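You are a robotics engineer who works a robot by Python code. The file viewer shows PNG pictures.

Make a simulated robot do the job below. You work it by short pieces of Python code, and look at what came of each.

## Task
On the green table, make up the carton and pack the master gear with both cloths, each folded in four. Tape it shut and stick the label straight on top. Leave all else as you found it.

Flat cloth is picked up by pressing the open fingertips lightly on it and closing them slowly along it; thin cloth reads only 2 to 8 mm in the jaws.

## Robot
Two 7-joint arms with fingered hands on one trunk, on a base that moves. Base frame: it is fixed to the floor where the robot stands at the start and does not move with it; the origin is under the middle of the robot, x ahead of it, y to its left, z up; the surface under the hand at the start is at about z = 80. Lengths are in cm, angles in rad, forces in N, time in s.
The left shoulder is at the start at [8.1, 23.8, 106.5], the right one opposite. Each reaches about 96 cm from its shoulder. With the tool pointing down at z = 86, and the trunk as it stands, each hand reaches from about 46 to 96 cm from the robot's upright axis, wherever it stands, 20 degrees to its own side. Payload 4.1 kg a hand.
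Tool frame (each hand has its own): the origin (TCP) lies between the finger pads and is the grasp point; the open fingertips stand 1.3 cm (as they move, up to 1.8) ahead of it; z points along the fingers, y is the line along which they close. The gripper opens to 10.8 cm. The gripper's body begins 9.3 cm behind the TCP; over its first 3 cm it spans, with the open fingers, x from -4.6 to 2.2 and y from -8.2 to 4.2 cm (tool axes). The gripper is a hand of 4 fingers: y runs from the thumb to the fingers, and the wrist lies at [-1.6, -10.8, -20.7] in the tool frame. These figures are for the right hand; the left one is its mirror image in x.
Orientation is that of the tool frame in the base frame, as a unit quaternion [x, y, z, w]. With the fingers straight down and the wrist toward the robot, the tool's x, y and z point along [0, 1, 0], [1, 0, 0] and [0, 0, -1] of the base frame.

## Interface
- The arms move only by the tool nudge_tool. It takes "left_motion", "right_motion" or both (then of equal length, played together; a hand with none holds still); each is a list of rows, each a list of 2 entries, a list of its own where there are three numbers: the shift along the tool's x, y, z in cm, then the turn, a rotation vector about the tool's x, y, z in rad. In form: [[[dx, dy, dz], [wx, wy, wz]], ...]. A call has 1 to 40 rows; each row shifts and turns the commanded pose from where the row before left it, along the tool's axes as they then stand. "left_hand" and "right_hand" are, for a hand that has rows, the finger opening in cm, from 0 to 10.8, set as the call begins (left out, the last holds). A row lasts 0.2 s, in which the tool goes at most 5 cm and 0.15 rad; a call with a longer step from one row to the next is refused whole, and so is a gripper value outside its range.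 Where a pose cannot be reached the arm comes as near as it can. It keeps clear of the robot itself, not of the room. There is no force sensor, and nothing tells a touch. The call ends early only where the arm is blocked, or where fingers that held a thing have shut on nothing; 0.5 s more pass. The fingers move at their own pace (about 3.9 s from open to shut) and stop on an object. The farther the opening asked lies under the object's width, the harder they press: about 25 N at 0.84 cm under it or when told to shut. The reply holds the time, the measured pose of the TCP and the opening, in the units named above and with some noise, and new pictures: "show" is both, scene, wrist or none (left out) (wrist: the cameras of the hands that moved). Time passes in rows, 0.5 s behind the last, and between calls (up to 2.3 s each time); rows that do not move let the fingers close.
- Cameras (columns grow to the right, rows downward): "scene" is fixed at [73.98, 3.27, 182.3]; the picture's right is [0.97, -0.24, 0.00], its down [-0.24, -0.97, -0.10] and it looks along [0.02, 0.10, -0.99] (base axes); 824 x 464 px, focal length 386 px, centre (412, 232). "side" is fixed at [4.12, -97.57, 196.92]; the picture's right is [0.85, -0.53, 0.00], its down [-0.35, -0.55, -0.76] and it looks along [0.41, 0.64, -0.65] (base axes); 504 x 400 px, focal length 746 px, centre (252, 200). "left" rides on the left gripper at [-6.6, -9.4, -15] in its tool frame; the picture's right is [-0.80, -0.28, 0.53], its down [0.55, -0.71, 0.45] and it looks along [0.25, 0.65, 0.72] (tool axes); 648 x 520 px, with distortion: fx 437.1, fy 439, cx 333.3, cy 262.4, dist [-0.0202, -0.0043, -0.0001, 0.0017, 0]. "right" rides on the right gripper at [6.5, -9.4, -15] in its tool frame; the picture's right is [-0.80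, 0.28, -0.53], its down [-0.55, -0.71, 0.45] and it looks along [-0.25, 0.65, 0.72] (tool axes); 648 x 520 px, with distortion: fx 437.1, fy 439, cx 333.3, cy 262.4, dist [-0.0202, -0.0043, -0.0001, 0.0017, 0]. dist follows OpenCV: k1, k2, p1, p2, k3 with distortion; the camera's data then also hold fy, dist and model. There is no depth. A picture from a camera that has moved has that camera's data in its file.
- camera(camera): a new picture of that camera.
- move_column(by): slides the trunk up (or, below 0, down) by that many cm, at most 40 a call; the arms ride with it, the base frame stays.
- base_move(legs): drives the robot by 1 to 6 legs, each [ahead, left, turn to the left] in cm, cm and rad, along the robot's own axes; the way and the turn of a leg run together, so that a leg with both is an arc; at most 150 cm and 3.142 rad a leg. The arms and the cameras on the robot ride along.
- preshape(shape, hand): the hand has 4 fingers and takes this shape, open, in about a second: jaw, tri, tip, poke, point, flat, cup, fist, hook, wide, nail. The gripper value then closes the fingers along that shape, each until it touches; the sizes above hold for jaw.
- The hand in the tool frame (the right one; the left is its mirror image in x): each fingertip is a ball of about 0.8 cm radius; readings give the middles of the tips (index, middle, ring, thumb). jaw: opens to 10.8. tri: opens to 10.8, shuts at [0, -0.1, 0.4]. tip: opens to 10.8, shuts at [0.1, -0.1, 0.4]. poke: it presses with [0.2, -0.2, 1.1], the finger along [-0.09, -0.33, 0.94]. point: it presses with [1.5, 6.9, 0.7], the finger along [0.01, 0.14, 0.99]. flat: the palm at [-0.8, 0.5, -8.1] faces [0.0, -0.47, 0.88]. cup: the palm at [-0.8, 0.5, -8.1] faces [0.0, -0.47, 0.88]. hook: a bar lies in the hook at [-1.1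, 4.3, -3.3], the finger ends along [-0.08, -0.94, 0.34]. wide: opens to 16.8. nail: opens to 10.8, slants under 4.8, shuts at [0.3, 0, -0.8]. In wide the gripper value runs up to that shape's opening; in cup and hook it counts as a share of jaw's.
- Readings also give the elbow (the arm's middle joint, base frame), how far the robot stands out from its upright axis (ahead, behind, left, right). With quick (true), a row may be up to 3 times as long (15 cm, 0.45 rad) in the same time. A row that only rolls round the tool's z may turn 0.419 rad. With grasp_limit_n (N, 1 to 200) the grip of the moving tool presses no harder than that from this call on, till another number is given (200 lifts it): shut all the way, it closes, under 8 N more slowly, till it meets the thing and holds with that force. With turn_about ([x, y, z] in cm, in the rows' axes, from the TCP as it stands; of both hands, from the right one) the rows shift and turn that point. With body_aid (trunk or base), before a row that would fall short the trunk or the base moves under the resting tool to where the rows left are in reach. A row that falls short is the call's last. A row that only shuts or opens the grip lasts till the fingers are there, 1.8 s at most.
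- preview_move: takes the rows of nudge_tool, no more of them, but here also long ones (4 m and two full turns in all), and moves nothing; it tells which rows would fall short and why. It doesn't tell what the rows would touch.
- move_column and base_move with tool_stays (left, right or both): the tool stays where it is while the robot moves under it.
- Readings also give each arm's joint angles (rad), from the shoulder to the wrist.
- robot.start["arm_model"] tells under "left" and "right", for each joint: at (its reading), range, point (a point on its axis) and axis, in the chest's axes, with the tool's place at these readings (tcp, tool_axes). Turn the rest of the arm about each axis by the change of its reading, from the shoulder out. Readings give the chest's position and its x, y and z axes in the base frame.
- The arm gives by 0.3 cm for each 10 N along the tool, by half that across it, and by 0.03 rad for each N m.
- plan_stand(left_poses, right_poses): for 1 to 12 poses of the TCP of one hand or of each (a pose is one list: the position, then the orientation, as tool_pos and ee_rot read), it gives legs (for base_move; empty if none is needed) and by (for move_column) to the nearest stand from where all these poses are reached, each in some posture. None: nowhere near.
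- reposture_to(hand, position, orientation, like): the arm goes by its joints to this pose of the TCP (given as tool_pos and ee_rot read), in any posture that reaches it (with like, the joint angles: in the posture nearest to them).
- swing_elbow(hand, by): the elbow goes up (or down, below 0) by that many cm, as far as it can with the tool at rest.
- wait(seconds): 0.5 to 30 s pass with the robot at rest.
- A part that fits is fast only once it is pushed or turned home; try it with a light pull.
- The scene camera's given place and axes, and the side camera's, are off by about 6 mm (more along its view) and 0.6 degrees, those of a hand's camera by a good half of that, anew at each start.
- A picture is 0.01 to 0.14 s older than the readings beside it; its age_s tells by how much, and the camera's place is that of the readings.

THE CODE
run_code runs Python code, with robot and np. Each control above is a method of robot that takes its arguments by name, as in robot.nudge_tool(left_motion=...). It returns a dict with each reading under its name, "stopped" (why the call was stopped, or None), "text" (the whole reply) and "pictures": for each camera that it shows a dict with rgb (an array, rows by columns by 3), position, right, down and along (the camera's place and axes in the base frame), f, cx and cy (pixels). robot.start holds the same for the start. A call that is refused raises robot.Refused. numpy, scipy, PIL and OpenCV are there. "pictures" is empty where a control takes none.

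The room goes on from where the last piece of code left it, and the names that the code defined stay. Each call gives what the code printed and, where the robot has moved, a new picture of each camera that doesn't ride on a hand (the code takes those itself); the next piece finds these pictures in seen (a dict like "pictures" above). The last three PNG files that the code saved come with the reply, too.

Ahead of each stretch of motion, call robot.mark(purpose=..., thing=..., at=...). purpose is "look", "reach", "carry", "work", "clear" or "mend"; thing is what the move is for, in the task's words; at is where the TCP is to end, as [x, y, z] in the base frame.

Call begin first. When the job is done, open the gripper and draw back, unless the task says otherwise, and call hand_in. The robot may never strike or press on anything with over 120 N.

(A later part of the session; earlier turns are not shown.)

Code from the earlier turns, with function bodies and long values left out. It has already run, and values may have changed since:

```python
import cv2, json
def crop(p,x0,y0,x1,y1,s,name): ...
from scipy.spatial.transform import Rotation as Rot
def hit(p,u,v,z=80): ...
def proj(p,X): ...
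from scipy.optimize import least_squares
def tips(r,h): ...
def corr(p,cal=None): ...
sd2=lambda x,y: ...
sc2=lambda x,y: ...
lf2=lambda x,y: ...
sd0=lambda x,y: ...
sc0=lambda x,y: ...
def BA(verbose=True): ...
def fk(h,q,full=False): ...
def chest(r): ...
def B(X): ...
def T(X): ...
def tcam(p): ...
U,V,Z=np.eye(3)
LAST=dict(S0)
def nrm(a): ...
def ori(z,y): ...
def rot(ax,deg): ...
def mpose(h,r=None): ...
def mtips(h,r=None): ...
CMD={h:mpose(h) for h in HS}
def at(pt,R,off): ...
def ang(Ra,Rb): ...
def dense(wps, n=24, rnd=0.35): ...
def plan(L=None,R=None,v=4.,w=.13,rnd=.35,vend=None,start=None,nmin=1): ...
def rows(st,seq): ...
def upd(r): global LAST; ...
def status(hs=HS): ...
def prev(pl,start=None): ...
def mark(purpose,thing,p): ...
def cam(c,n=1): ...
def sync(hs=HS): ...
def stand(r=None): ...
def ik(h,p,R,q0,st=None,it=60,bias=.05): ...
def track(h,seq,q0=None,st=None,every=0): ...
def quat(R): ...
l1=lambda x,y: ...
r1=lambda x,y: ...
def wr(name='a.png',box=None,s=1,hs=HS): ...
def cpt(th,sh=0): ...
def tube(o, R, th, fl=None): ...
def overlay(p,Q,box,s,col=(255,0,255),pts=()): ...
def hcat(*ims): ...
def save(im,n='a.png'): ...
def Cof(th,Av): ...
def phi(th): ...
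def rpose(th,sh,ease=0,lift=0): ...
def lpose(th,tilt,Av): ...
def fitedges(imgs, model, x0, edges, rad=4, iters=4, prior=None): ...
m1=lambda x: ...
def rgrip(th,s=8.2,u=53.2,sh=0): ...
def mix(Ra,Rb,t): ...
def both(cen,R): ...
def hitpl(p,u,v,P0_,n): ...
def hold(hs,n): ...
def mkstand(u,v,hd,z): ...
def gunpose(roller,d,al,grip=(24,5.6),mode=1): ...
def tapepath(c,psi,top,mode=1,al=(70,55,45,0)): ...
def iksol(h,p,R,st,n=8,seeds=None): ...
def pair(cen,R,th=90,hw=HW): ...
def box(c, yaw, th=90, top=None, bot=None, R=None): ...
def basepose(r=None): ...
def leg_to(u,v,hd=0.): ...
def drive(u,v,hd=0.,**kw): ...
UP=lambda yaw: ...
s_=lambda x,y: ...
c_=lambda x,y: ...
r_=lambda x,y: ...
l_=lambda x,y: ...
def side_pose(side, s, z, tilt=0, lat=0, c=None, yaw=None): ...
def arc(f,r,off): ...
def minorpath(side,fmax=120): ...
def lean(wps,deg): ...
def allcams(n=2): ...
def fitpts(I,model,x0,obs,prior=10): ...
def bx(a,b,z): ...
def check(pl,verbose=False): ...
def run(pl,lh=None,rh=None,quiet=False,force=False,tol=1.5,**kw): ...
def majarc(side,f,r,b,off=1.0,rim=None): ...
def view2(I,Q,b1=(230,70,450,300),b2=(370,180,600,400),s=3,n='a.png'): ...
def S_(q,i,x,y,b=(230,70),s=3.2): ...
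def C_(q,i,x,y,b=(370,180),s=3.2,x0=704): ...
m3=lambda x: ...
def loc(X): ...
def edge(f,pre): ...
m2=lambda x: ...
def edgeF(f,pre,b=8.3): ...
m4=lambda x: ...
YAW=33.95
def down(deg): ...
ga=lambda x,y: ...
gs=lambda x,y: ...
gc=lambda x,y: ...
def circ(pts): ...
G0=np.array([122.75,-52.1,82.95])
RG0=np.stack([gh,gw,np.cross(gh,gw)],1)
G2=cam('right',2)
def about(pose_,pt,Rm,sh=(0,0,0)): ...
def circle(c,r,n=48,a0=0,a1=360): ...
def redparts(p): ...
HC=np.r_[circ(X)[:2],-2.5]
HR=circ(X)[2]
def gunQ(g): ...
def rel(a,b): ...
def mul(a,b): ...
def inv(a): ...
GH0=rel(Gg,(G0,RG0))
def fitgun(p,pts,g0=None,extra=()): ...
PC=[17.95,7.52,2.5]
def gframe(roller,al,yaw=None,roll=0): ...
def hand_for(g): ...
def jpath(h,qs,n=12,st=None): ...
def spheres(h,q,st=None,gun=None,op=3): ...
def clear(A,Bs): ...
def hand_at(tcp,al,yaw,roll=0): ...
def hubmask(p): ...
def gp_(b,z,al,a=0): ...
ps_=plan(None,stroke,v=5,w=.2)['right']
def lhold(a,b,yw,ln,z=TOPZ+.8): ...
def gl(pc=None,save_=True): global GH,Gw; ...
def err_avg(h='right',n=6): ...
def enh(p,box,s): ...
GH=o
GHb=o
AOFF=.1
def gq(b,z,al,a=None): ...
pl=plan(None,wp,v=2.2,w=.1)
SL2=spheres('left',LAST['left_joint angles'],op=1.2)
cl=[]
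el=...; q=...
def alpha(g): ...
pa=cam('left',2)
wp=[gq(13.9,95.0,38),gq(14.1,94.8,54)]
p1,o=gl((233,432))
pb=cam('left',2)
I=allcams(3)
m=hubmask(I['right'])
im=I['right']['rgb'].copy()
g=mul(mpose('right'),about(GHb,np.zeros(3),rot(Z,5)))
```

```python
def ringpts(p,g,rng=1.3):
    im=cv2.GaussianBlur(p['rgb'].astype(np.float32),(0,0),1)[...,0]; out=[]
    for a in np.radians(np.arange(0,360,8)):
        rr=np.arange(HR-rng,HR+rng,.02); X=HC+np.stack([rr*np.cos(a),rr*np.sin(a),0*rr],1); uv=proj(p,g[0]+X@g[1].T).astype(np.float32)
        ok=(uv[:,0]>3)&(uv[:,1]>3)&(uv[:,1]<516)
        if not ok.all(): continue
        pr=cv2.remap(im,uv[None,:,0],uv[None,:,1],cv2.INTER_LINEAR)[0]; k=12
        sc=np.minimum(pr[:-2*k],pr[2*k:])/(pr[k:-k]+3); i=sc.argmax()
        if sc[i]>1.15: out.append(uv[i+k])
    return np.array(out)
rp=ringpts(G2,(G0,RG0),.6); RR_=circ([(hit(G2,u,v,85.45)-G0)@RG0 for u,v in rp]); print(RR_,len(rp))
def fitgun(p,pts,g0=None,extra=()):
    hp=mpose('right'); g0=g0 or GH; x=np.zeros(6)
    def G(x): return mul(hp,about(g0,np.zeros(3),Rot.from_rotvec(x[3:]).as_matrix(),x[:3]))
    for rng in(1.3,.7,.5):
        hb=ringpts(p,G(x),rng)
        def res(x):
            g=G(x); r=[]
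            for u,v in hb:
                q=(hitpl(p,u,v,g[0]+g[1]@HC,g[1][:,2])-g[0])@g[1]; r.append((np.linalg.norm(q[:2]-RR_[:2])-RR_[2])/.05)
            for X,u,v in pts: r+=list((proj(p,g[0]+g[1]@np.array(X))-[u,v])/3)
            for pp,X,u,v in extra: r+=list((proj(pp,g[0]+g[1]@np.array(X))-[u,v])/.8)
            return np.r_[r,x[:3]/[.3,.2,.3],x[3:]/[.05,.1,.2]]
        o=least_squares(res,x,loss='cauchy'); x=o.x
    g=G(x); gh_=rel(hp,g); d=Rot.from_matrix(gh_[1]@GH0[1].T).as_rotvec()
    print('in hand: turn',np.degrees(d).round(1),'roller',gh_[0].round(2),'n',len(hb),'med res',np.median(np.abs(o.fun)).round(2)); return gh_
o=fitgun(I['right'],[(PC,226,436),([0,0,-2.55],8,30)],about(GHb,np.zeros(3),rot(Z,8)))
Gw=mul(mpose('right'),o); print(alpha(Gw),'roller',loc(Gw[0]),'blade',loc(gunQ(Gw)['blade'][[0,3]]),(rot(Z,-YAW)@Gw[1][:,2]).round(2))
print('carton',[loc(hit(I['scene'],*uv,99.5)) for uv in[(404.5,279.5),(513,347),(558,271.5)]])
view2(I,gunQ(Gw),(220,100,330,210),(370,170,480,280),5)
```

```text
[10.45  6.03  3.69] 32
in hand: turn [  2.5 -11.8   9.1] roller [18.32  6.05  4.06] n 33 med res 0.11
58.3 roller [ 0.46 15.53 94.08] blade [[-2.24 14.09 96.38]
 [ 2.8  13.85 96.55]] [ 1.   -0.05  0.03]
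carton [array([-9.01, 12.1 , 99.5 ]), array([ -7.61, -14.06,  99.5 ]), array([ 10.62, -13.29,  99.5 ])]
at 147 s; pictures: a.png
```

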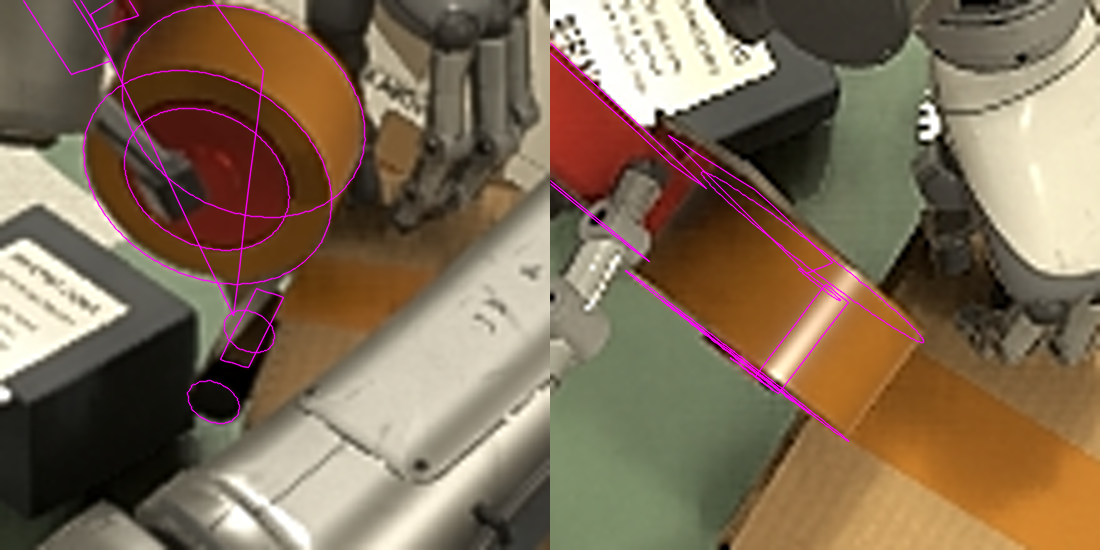

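```python
def ongun(p,u,v,n): return ((hitpl(p,u,v,Gw[0]+Gw[1][:,2]*n,Gw[1][:,2])-Gw[0])@Gw[1]).round(2)
for n in(2.9,3.2):
    pts=[ongun(I['left'],u,v,n) for u,v in[(520,450),(540,448),(500,435),(485,410),(455,350),(421,287),(500,180),(587,64),(647,465)]]
    print(n,[p[:2].tolist() for p in pts]); print([loc(Gw[0]+Gw[1]@p).tolist() for p in pts[2:6]])
print('wall',[loc(hit(I['left'],*uv,99.2)) for uv in[(352,474),(400,410),(448,355)]],[loc(t) for t in mtips('left')])
print('roller end seen',ongun(I['left'],531,456,2.55))
crop(I['left'],380,250,648,520,3.5,'a.png')
```

```text
2.9 [[0.97, -0.35], [4.17, 0.27], [-0.32, 0.27], [0.94, 1.78], [4.37, 4.82], [6.86, 7.29], [14.99, 7.23], [17.69, 7.2], [11.0, 0.92]]
[[3.34, 15.0, 94.05], [3.25, 14.38, 95.91], [3.06, 13.6, 100.42], [2.91, 12.8, 103.83]]
3.2 [[2.55, 0.16], [5.5, 0.74], [1.36, 0.74], [2.52, 2.13], [5.69, 4.93], [7.98, 7.22], [15.49, 7.16], [17.98, 7.13], [11.81, 1.33]]
[[3.61, 15.47, 95.73], [3.52, 14.9, 97.45], [3.35, 14.18, 101.61], [3.2, 13.44, 104.76]]
wall [array([ 9.09, 13.62, 99.2 ]), array([ 6.09, 13.16, 99.2 ]), array([ 3.11, 12.94, 99.2 ])] [array([  4.65,   8.95, 100.74]), array([  6.41,   8.41, 100.3 ]), array([  8.12,   7.56, 100.39]), array([  6.61,  11.17, 100.32])]
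roller end seen [ 0.17 -1.09  2.55]
at 147 s; pictures: a.png
```

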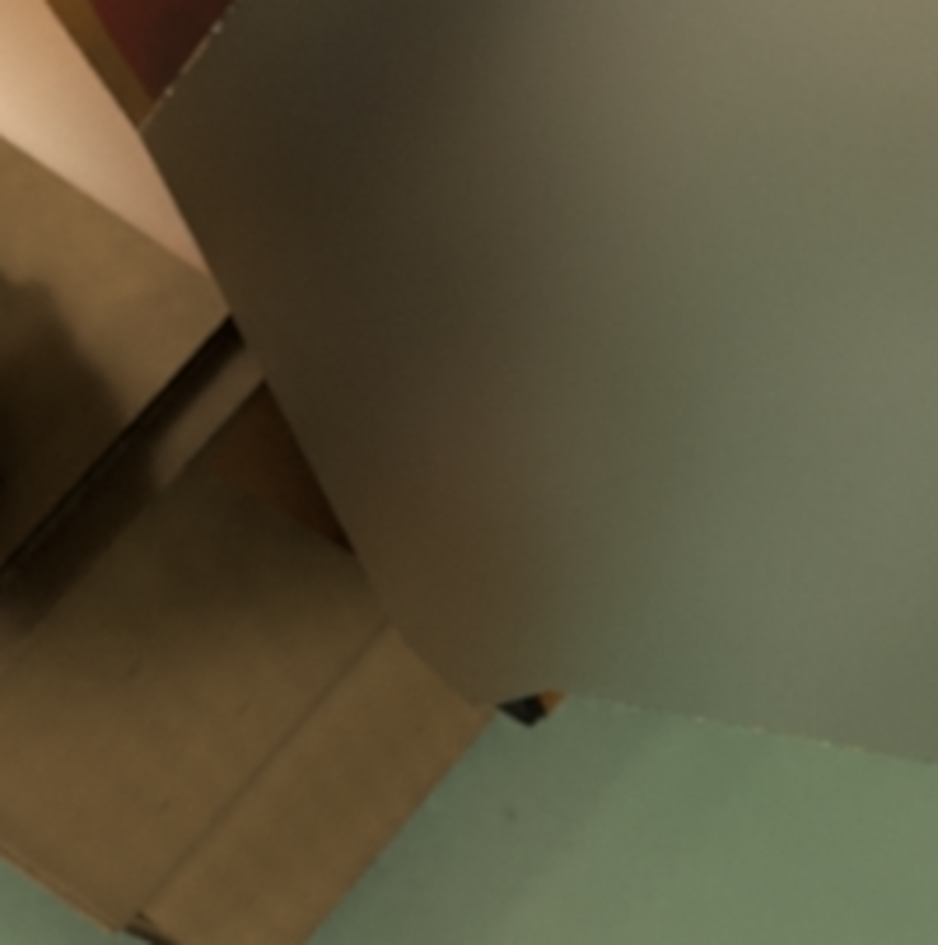

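```python
wp=[gq(15.5,94.8,48),gq(18.3,95.3,40)]
mark('clear','tape gun',wp[-1][0]); run(plan(None,wp,v=1.8,w=.08))
I=allcams(3)
o=fitgun(I['right'],[(PC,230,436)],about(GHb,np.zeros(3),rot(Z,5))); Gw=mul(mpose('right'),o); print(alpha(Gw),loc(Gw[0]))
save(hcat(overlay(I['left'],{},(380,250,648,520),2.2),overlay(I['scene'],{},(380,190,480,290),5.9)))
```

```text
t 148.9 rows 7
right pos [ 67.96  12.99 110.09] err [-0.06  0.05  0.19] [ 0.002 -0.002 -0.002] open 1.61 q [ 2.05  0.22 -1.39  1.91 -2.22  1.1   2.38] elb [ 66. -26. 137.]
    tips [[0.9, 1.5, 0.34], [-0.96, 1.26, 0.28], [-2.71, 1.13, -0.11], [-0.06, -1.75, 0.2]]
in hand: turn [  1.3 -11.2   7.3] roller [18.63  5.53  3.7 ] n 32 med res 0.15
42.7 [-0.14 19.02 94.56]
at 149 s; pictures: scene, side, a.png
```

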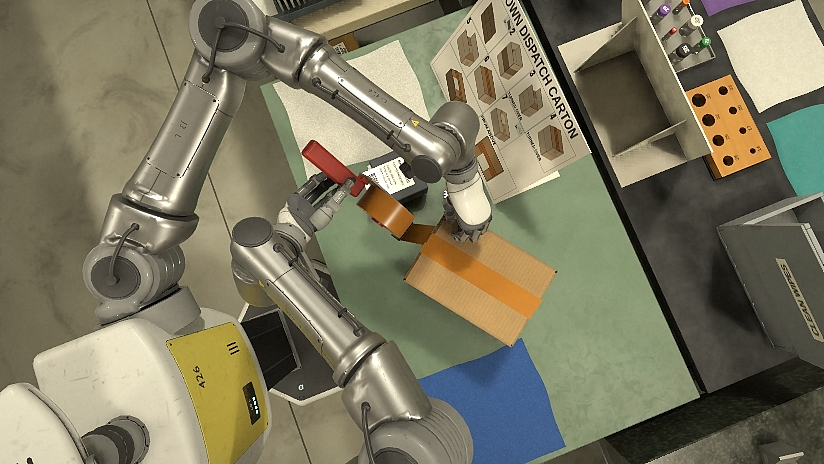

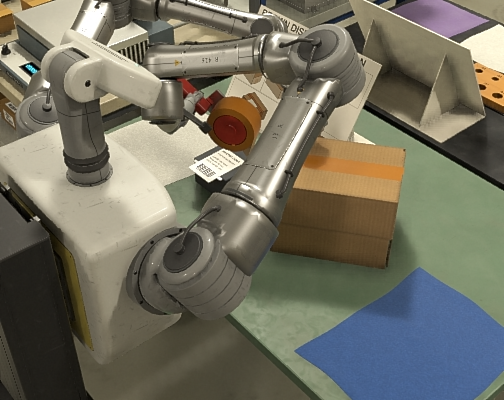

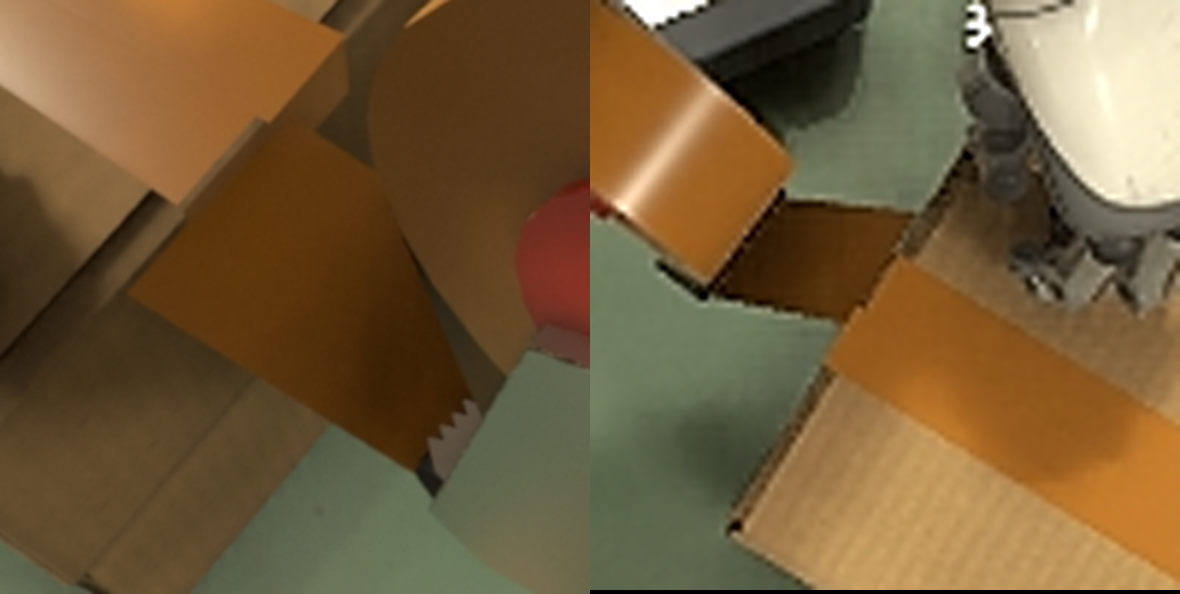

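```python
I=allcams(3)
m5=lambda x:box([x[0],x[1],94.25],x[2],x[3],top=90)
obs=[('scene','N',3,404.5,279.5),('scene','N',2,513,347),('scene','F',2,558,271.5),('left','F',3,347,467),('side','F',2,406,149),('left','N',2,310,86)]
x,e=fitpts(I,m5,[85.5,-13,37,89],obs,30); print(x.round(2),e)
save(hcat(overlay(I['left'],m5(x),(200,50,648,520),1.3),overlay(I['scene'],m5(x),(390,200,570,360),3.8)))
BC_=np.array([x[0],x[1],0]); YAW=x[2]
print([loc(hit(I['left'],*uv,99.25)) for uv in[(352,474),(400,420),(439,382),(518,302)]],'tape end',[loc(hit(I['left'],*uv,99.55)) for uv in[(461,344),(536,268)]])
```

```text
[ 86.04 -12.97  36.86  90.69] 2.6
[array([ 9.02, 13.6 , 99.25]), array([ 6.3 , 13.57, 99.25]), array([ 4.15, 13.71, 99.25]), array([-0.56, 13.94, 99.25])] tape end [array([ 2.42, 13.46, 99.55]), array([-2.19, 13.67, 99.55])]
at 149 s; pictures: a.png
```

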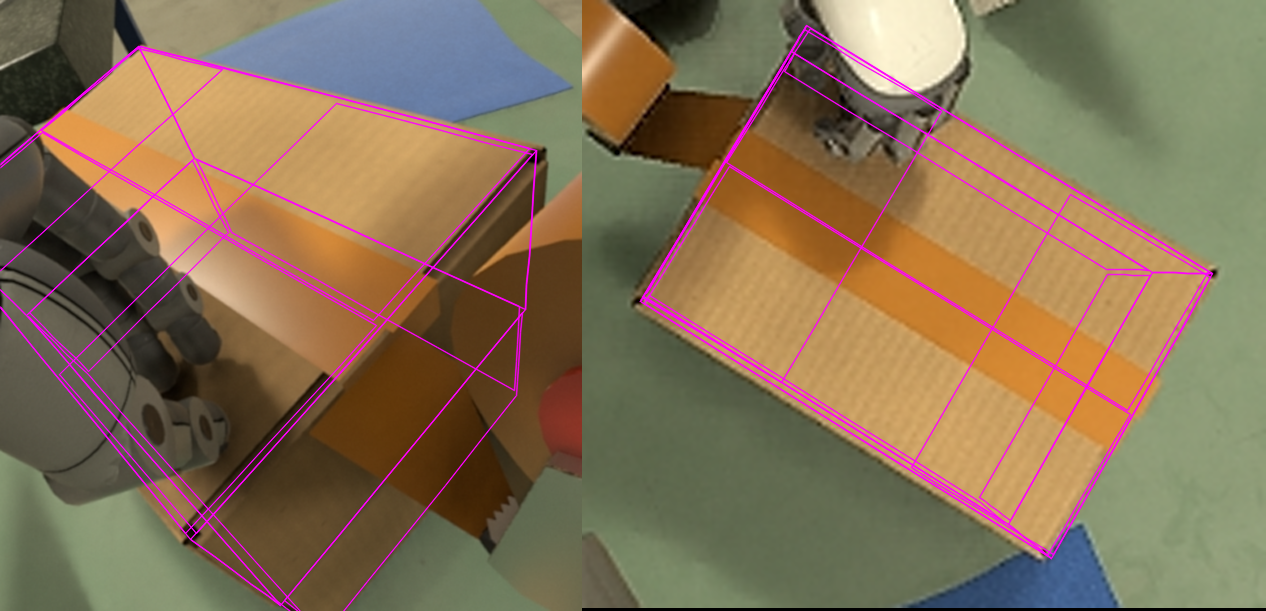

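```python
GH=about(o,np.zeros(3),rot(Z,1.2)); AOFF=0
def gl2(pc=None,extra=()):
    global Gw
    p=cam('right',2); g=mul(mpose('right'),GH); uv=pc or proj(p,g[0]+g[1]@PC)
    o=fitgun(p,[(PC,*uv)],GH,extra); Gw=mul(mpose('right'),o); print('  roller',loc(Gw[0]),'alpha',alpha(Gw),'n',(rot(Z,-YAW)@Gw[1][:,2]).round(3)); return p,o
wp=[gp_(17,97.5,22),gp_(15.8,98.4,3),gp_(14.4,98.4,0)]
pl=plan([(CMD['left'][0]-Z*.15,CMD['left'][1])]*3,wp,v=2.2,w=.1,vend=.2)
q=np.array(LAST['right_joint angles']); SL2=spheres('left',LAST['left_joint angles'],op=1.2); cl=[]
for p,R in pl['right']:
    q,e,el=ik('right',p,R,q); cl.append(clear(spheres('right',q,gun=GH,op=1.5),SL2)[0])
print(cl,q.round(2),el.round(0))
mark('mend','tape',wp[-1][0]); run(pl)
p1,o=gl2()
save(hcat(overlay(cam('left',2),{},(380,250,648,520),2),p1['rgb']))
```

```text
[5.0, 3.8, 2.4, 1.1, -0.1, -1.0, -1.3, -1.1, -0.3, 0.2] [ 2.2  -0.15 -1.6   1.68 -2.11  1.36  1.99] [ 59. -13. 134.]
t 152.8 rows 10
left pos [ 84.71  -1.5  100.76] err [0.06 0.03 0.51] [ 0.    -0.004  0.001] open 1.28 q [ 1.56  1.1  -1.47  1.78  2.29 -0.84 -0.56] elb [ 62.  33. 128.]
    tips [[-0.92, 1.43, 0.34], [1.01, 1.37, 0.37], [2.81, 1.42, -0.03], [0.03, -1.55, 0.21]]
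right pos [ 65.78  14.32 101.74] err [-0.03  0.05  0.23] [ 0.004 -0.006  0.005] open 1.75 q [ 1.66 -0.15 -1.3   1.76 -2.54  1.81  1.59] elb [ 66. -18. 118.]
    tips [[0.05, 1.75, 0.41], [-1.1, 1.32, 0.34], [-2.69, 0.81, -0.15], [0.05, -1.79, 0.25]]
in hand: turn [  1.2 -15.3  21.9] roller [15.93 10.24  4.96] n 45 med res 0.14
  roller [ 1.72 16.08 93.99] alpha 13.4 n [0.997 0.072 0.029]
at 153 s; pictures: scene, side, a.png
```

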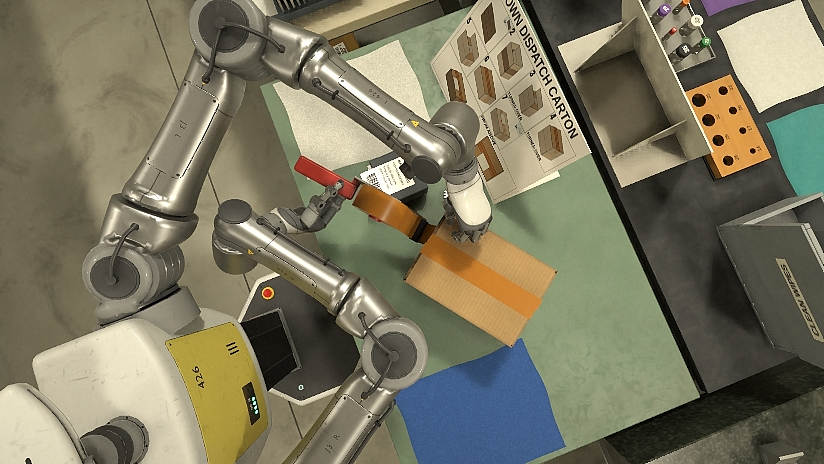

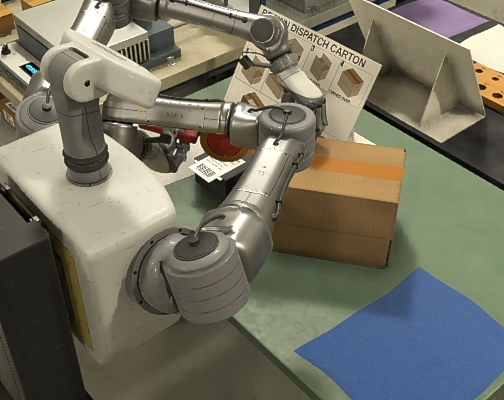

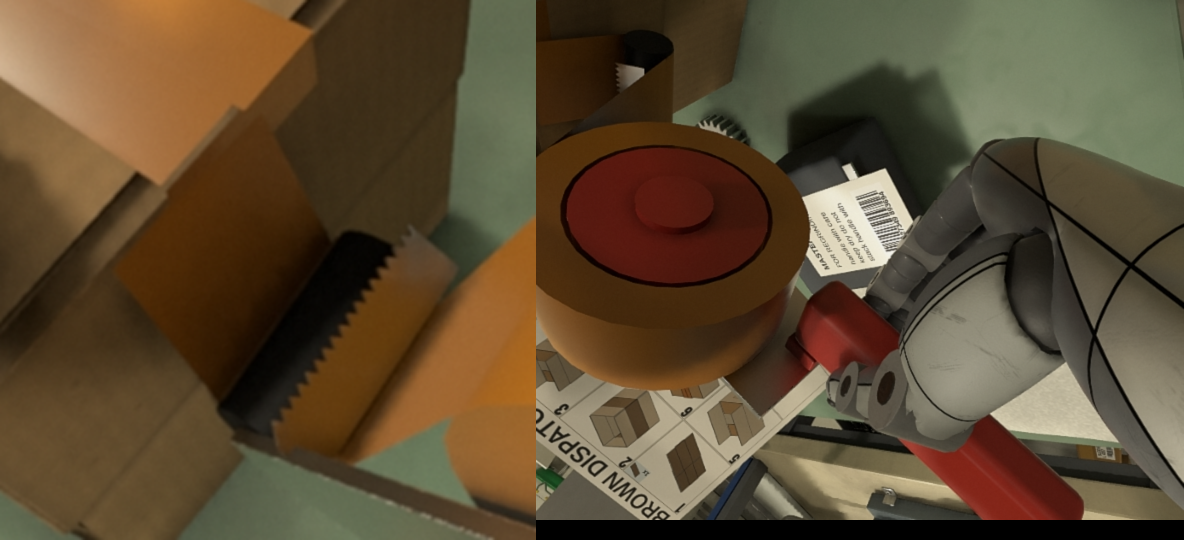

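```python
q=np.array(ps_ and LAST['right_joint angles']); SL2=spheres('left',LAST['left_joint angles'],op=1.2)
print('now',clear(spheres('right',q,gun=o,op=1.5),SL2))
GHs=o; GH=o
for al in(13,0,-10,-20):
    pl=plan(None,[gp_(14.4,97.5,al,.5)],v=2.2,w=.1); qq=q.copy()
    for p,R in pl['right']: qq,e,el=ik('right',p,R,qq)
    print(al,qq.round(2),round(e,3),el.round(0),clear(spheres('right',qq,gun=GH,op=1.5),SL2),p.round(1))
p1b,o2=gl2()
```

```text
now (-0.2, 'wrist', 'upper')
13 [ 2.08 -0.08 -1.46  1.68 -2.12  1.53  1.84] 0.0 [ 63. -15. 132.] (-2.1, 'wrist', 'upper') [ 67.   13.2 105.1]
0 [ 2.16 -0.26 -1.6   1.55 -2.09  1.56  1.81] 0.0 [ 58. -10. 131.] (0.8, 'wrist', 'upper') [ 66.2  14.3 100.9]
-10 [ 2.23 -0.38 -1.72  1.44 -2.03  1.55  1.78] 0.043 [ 55.  -7. 130.] (2.7, 'roller', 'thumb') [66.  14.5 97.5]
-20 [ 2.11 -0.38 -1.79  1.36 -2.13  1.68  1.68] 0.261 [ 57.  -8. 126.] (-1.1, 'roller', 'fing') [66.2 14.3 94.1]
in hand: turn [  1.2 -15.1  21.9] roller [15.94 10.25  4.95] n 45 med res 0.1
  roller [ 1.72 16.07 93.97] alpha 13.4 n [0.997 0.07  0.028]
at 153 s; pictures: none, as the robot has not moved
```

```python
GH=about(GHs,np.zeros(3),rot(Z,-6))
wp=[gp_(17.2,96,30,.8),gp_(17.8,97,66,.5)]
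mark('mend','tape',wp[-1][0]); run(plan(None,wp,v=2.5,w=.12))
p1,o=gl2((226,425))
save(hcat(cam('left',2)['rgb'],p1['rgb']))
```

```text
t 156.3 rows 11
right pos [ 72.81   5.4  116.26] err [-0.08  0.06  0.27] [-0.002 -0.005  0.001] open 1.5 q [ 1.46  0.38 -0.81  1.99 -2.12  1.3   1.84] elb [ 72. -39. 118.]
    tips [[1.0, 1.49, 0.41], [-0.9, 1.32, 0.39], [-2.63, 1.01, -0.04], [-0.09, -1.89, 0.29]]
in hand: turn [ -0.4 -12.4   7.5] roller [18.56  5.86  4.14] n 33 med res 0.11
  roller [-0.58 14.85 97.97] alpha 57.4 n [ 0.998  0.    -0.057]
at 156 s; pictures: scene, side, a.png
```

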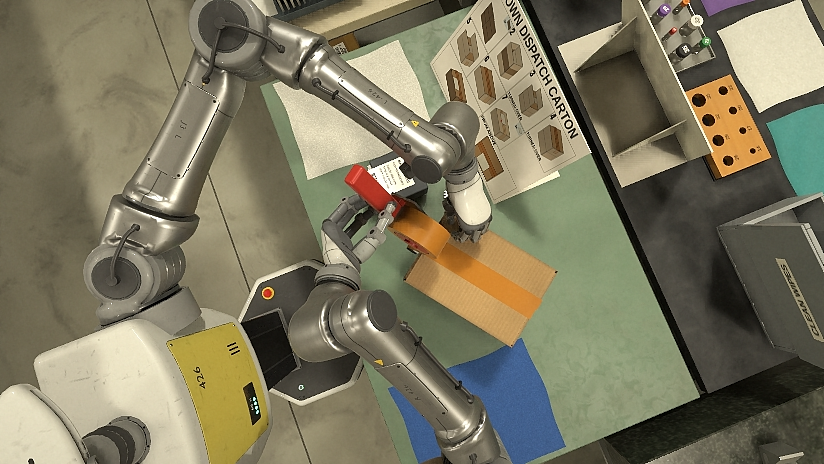

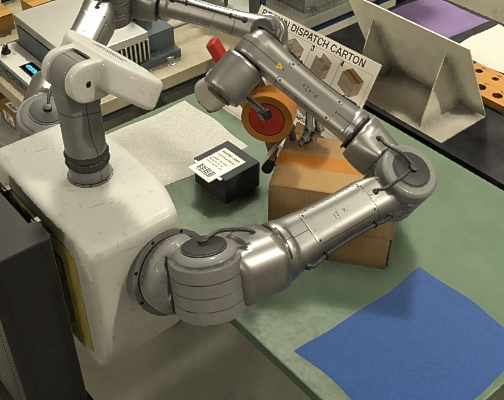

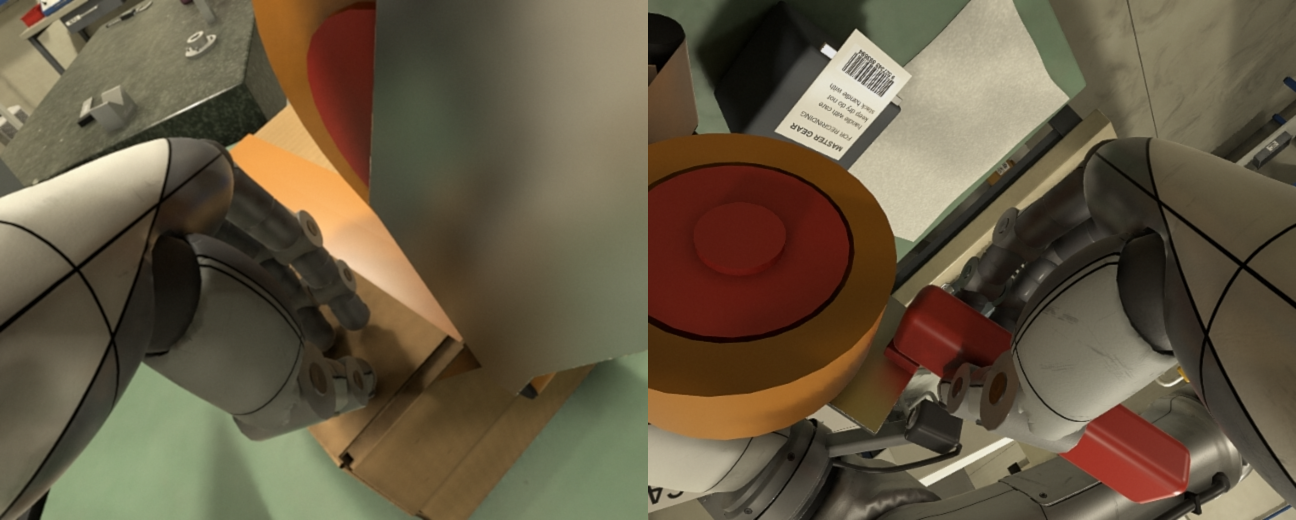

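```python
GH=o
wp=[gp_(16.0,97.4,64,.2),gp_(16.0,96.5,73,.5)]
mark('work','tape',wp[-1][0]); run(plan(None,wp,v=1.2,w=.06))
p1,o=gl2(); print('blade',loc(gunQ(Gw)['blade'][[0,3]]))
I=allcams(3); save(hcat(overlay(I['left'],{},(380,250,648,520),2),overlay(I['side'],{},(240,130,310,200),7.7)))
```

```text
t 158.2 rows 7
right pos [ 75.14   2.24 116.42] err [-0.14  0.07  0.19] [ 0.002 -0.006 -0.001] open 1.54 q [ 1.26  0.48 -0.71  2.05 -2.12  1.09  1.84] elb [ 70. -45. 112.]
    tips [[1.02, 1.35, 0.38], [-0.9, 1.32, 0.39], [-2.63, 1.01, -0.04], [-0.09, -1.89, 0.29]]
in hand: turn [ -0.3 -11.6   6.5] roller [18.7   5.55  3.88] n 32 med res 0.08
  roller [ 0.26 15.79 96.75] alpha 72.0 n [ 1.    -0.008 -0.007]
blade [[-2.29 13.73 98.72]
 [ 2.76 13.69 98.68]]
at 158 s; pictures: scene, side, a.png
```

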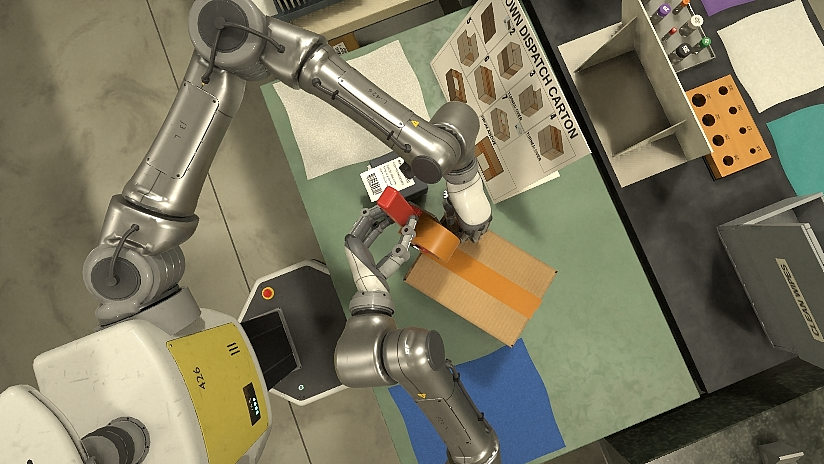

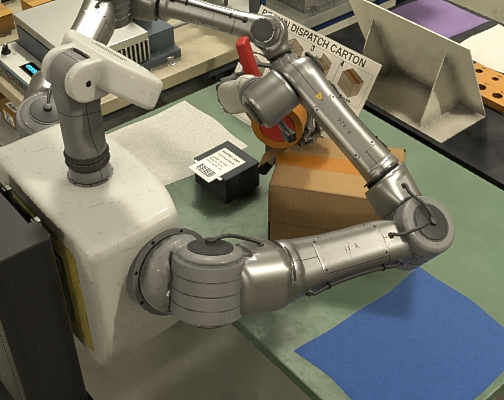

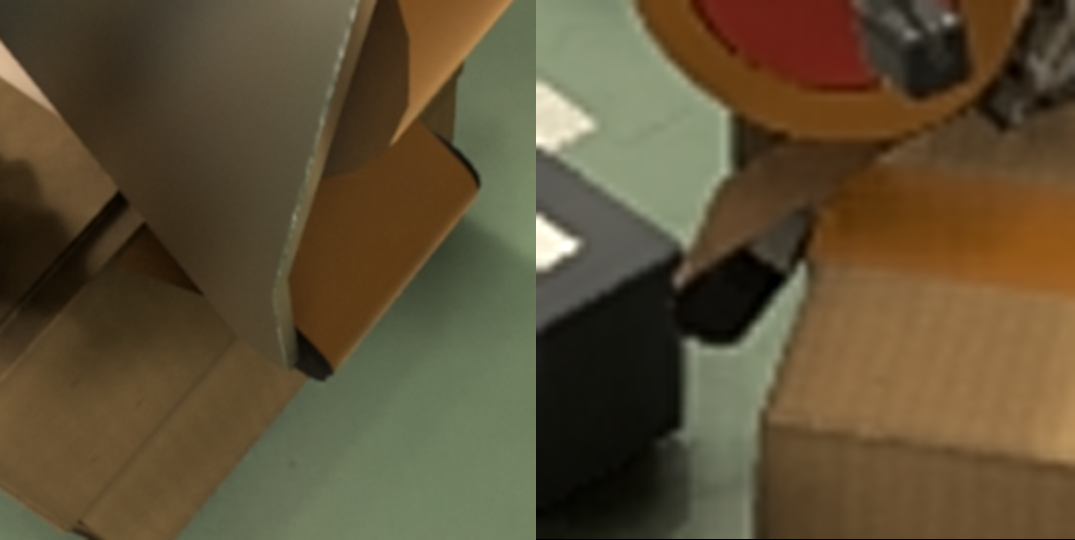

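```python
d_=rot(Z,YAW)@V; n_=rot(Z,YAW)@U
print([loc(hitpl(I['left'],u,v,bx(0,13.6,0),d_)) for u,v in[(439,382),(518,302),(452,362),(536,268),(538,288),(503,305)]])
print('blade',loc(gunQ(Gw)['blade']),'plate edge',[loc(Gw[0]+Gw[1]@np.array(p)) for p in[(.94,1.78,2.9),(4.37,4.82,2.9)]])
```

```text
[array([ 4.13, 13.6 , 99.06]), array([-0.87, 13.6 , 98.52]), array([ 3.23, 13.6 , 99.4 ]), array([-2.23, 13.6 , 99.43]), array([-2.21, 13.6 , 97.92]), array([-0.01, 13.6 , 99.41])]
blade [[-2.29 13.73 98.72]
 [-2.28 14.91 99.17]
 [ 2.77 14.87 99.13]
 [ 2.76 13.69 98.68]] plate edge [array([ 3.16, 14.37, 98.17]), array([  3.18,  12.54, 102.38])]
at 158 s; pictures: none, as the robot has not moved
```

```python
GH=o
wp=[gp_(15.9,95.6,73,.5),gp_(16.7,93.8,73,.5)]
mark('work','tape',wp[-1][0]); run(plan(None,wp,v=1.5,w=.06))
p1,o=gl2(); print('blade',loc(gunQ(Gw)['blade'][[0,3]]))
I=allcams(3); save(hcat(overlay(I['left'],{},(380,250,648,520),2),overlay(I['side'],{},(240,130,310,200),7.7)))
```

```text
t 159.5 rows 4
right pos [ 74.76   2.77 113.74] err [-0.11  0.05  0.22] [-0.003 -0.003  0.002] open 1.54 q [ 1.2   0.46 -0.74  2.06 -2.17  1.05  1.83] elb [ 69. -45. 110.]
    tips [[1.02, 1.35, 0.38], [-1.07, 1.33, 0.36], [-2.69, 0.99, -0.22], [-0.09, -1.89, 0.29]]
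in hand: turn [ -0.8 -12.7   6.7] roller [18.58  5.62  4.2 ] n 32 med res 0.09
  roller [ 0.81 16.8  94.04] alpha 73.0 n [1.    0.017 0.017]
blade [[-1.74 14.64 95.91]
 [ 3.31 14.72 96.  ]]
at 159 s; pictures: scene, side, a.png
```

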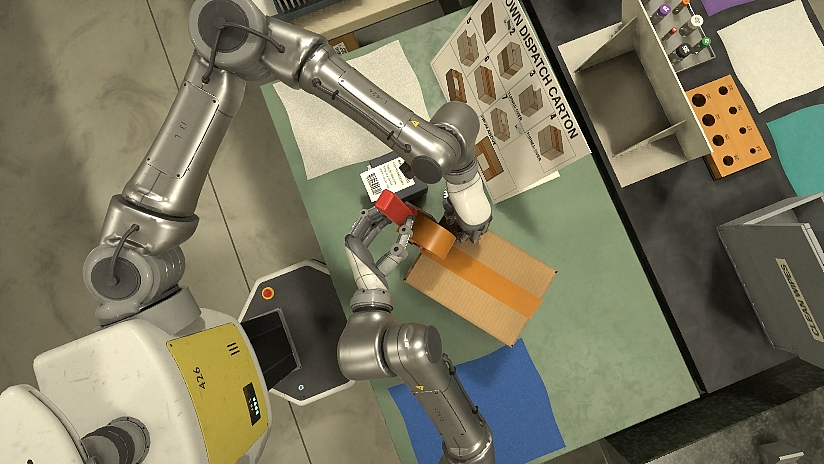

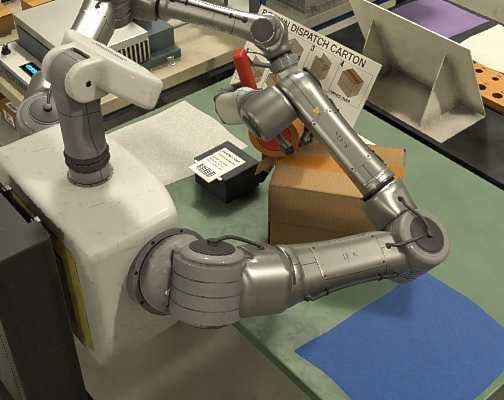

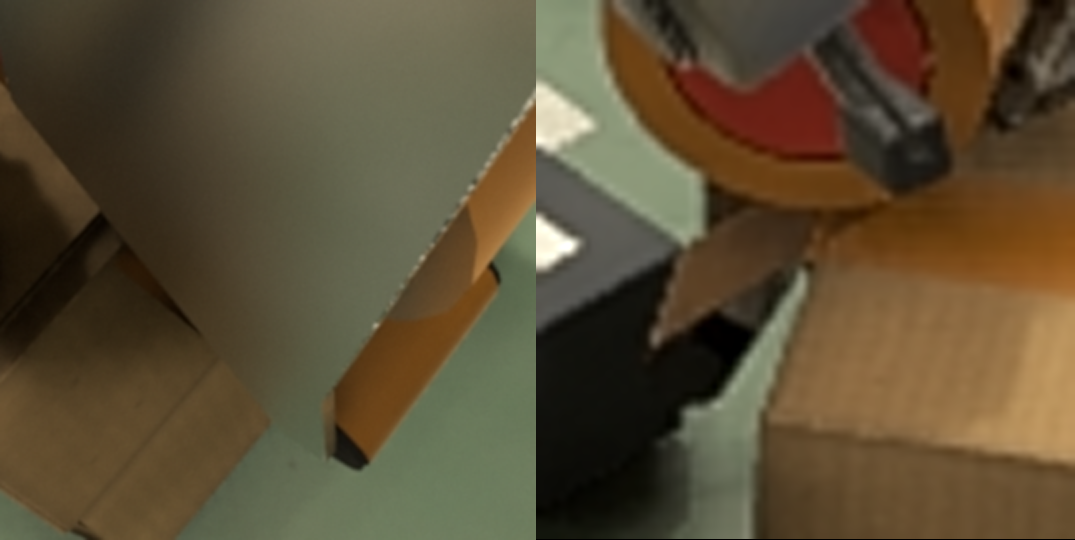

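```python
A_=bx(4.13,13.6,99.06)
rt_=Gw[0]+Gw[1]@np.array([-1.2*np.cos(np.radians(50)),1.2*np.sin(np.radians(50)),2.4])
im=overlay(I['left'],{'v':np.array([A_,A_-Z*4])},(420,350,560,490),6,(0,255,0))
im2=overlay(I['left'],{'s':np.array([A_,rt_])},(420,350,560,490),6,(0,255,255))
save(hcat(im,im2))
```

```text
at 159 s; pictures: a.png
```

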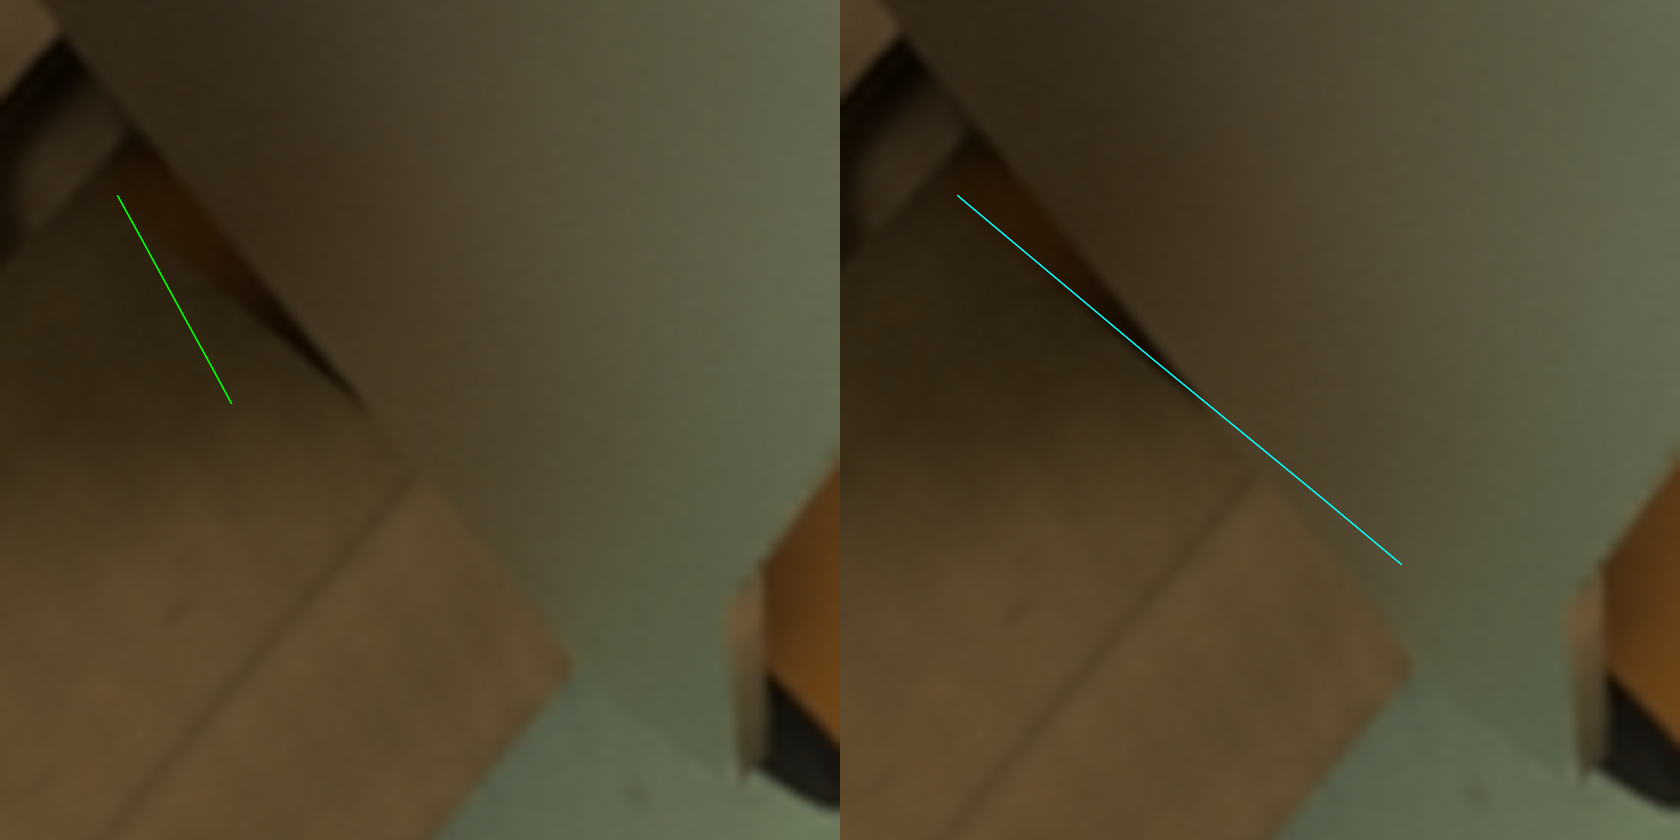

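```python
GH=about(o,np.zeros(3),rot(Z,-1))
wp=[gp_(16.3,97,78,.3),gp_(15.9,98.7,85,0),gp_(15.6,98.5,85,0),gp_(15.6,97.55,85,0)]
mark('work','tape',wp[-1][0]); run(plan(None,wp,v=1.2,w=.06,vend=.2))
p1,o=gl2(); print('blade',loc(gunQ(Gw)['blade'][[0,3]]))
I=allcams(3); save(hcat(overlay(I['left'],{},(380,250,648,520),2),overlay(I['side'],{},(240,130,310,200),7.7)))
```

```text
t 162.0 rows 10
right pos [ 77.51  -1.77 117.61] err [-0.12 -0.01  0.26] [-0.004 -0.004  0.003] open 1.58 q [ 1.12  0.56 -0.6   2.02 -1.96  0.94  1.78] elb [ 68. -49. 108.]
    tips [[0.62, 1.52, 0.35], [-1.07, 1.33, 0.36], [-2.67, 0.87, -0.19], [-0.09, -1.89, 0.29]]
in hand: turn [ -0.3 -14.4  10.1] roller [17.97  6.67  4.67] n 34 med res 0.1
  roller [ 0.54 17.02 98.11] alpha 88.9 n [ 0.999 -0.012  0.033]
blade [[-2.08 14.49 99.28]
 [ 2.96 14.43 99.45]]
at 162 s; pictures: scene, side, a.png
```

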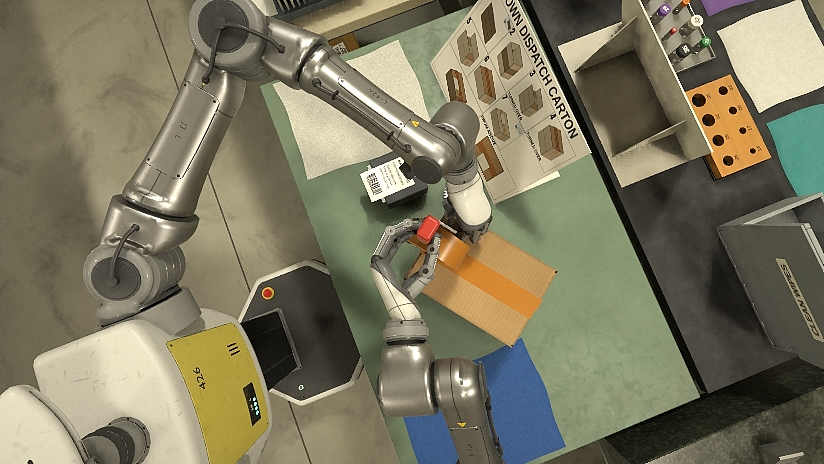

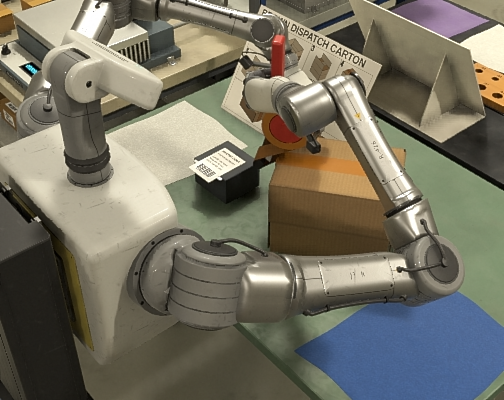

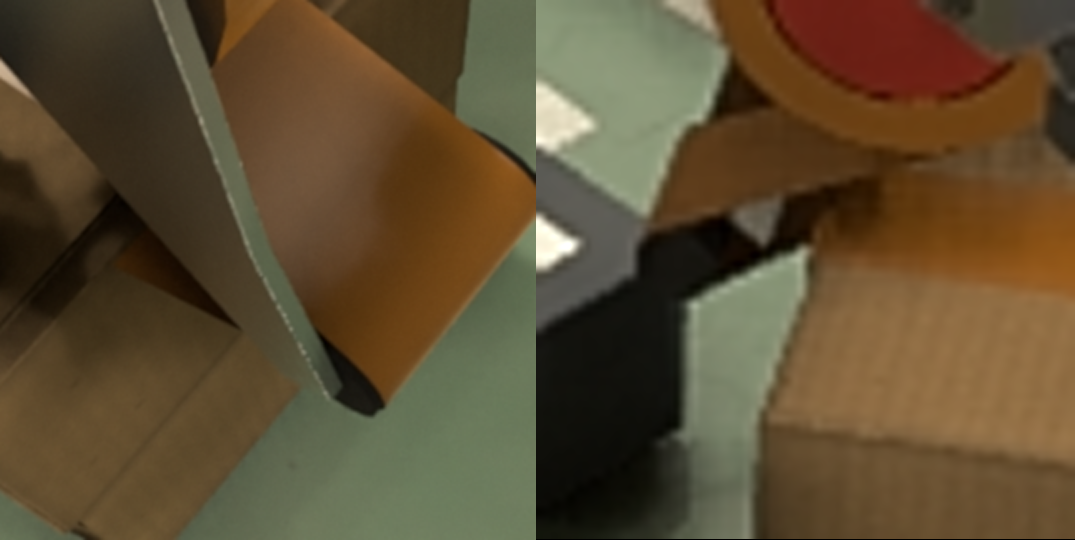

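```python
import inspect, time
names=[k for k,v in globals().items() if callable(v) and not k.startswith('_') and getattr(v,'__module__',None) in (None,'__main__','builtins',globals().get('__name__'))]
print(names)
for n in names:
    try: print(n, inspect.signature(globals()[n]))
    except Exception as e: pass
status()
```

```text
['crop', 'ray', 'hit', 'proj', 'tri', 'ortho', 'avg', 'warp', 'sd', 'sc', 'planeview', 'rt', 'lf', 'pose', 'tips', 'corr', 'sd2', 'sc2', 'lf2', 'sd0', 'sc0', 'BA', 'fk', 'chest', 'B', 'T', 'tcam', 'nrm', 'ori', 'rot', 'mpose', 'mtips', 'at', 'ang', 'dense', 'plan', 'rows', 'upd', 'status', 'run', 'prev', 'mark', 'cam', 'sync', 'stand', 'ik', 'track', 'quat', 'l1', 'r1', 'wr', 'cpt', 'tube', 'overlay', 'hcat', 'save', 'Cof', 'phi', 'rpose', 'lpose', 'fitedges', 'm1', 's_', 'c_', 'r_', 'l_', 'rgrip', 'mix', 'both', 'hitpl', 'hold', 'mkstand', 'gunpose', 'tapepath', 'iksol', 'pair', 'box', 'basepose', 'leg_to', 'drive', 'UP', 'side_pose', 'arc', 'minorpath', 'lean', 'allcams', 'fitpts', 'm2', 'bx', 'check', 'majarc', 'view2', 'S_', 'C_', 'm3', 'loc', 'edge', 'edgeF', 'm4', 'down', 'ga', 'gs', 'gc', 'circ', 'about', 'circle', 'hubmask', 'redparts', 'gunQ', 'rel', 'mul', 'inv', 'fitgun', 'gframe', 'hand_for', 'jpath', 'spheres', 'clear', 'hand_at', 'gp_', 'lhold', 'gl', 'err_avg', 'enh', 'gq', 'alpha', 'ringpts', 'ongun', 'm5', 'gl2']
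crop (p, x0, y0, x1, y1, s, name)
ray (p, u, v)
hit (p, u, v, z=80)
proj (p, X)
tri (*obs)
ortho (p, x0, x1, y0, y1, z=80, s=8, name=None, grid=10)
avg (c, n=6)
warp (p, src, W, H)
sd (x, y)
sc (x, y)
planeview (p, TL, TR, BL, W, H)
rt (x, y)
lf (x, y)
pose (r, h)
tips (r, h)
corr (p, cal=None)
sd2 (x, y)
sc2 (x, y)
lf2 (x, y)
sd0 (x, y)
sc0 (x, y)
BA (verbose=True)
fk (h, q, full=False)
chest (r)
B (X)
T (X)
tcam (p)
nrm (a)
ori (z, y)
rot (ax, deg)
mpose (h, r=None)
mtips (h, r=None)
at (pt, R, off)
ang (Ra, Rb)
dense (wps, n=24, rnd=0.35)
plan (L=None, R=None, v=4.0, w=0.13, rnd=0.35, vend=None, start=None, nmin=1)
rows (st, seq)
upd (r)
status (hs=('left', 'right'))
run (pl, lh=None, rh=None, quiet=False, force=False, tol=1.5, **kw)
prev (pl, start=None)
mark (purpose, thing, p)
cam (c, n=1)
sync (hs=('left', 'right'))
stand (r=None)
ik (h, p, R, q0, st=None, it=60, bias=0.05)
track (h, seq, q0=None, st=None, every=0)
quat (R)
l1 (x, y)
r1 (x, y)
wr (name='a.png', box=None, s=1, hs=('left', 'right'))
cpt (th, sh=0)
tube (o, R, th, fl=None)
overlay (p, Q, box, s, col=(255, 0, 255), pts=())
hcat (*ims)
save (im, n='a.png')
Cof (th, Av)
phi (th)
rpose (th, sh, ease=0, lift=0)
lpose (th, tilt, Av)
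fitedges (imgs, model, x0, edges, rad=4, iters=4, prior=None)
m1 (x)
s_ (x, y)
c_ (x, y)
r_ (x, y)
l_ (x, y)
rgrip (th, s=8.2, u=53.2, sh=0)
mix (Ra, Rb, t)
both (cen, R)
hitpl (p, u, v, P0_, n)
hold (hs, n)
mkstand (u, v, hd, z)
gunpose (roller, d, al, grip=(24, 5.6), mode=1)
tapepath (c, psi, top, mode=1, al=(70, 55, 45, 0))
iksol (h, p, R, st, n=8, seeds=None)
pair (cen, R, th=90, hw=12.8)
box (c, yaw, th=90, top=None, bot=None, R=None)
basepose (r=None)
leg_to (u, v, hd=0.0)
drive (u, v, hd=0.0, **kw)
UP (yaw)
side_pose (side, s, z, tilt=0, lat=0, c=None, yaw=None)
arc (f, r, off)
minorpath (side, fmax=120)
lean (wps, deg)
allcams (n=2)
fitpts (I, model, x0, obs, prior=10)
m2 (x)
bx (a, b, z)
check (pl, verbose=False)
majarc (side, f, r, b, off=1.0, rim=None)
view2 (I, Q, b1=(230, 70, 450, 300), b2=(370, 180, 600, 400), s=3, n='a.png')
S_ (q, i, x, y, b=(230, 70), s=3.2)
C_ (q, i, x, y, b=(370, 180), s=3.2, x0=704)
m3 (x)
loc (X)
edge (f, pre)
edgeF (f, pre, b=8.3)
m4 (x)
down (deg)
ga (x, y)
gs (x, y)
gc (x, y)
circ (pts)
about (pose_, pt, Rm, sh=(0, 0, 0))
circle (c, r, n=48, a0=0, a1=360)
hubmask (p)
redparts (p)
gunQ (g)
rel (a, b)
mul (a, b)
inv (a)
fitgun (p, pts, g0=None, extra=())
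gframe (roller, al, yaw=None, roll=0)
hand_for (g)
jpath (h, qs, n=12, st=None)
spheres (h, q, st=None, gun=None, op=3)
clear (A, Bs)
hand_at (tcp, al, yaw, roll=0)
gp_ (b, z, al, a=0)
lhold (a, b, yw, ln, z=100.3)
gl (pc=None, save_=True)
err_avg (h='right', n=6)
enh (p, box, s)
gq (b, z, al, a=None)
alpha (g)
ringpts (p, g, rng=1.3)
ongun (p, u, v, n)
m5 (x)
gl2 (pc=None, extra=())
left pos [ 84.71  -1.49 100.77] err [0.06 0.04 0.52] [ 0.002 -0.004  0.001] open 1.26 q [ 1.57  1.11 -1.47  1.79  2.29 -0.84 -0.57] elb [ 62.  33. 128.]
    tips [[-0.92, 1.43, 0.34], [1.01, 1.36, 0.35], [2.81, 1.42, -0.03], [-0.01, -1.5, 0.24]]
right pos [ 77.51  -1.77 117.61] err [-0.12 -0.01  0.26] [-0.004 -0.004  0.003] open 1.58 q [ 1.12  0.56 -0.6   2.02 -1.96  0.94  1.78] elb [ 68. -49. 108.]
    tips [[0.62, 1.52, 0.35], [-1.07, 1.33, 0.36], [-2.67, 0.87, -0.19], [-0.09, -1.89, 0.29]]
at 162 s; pictures: none, as the robot has not moved
```

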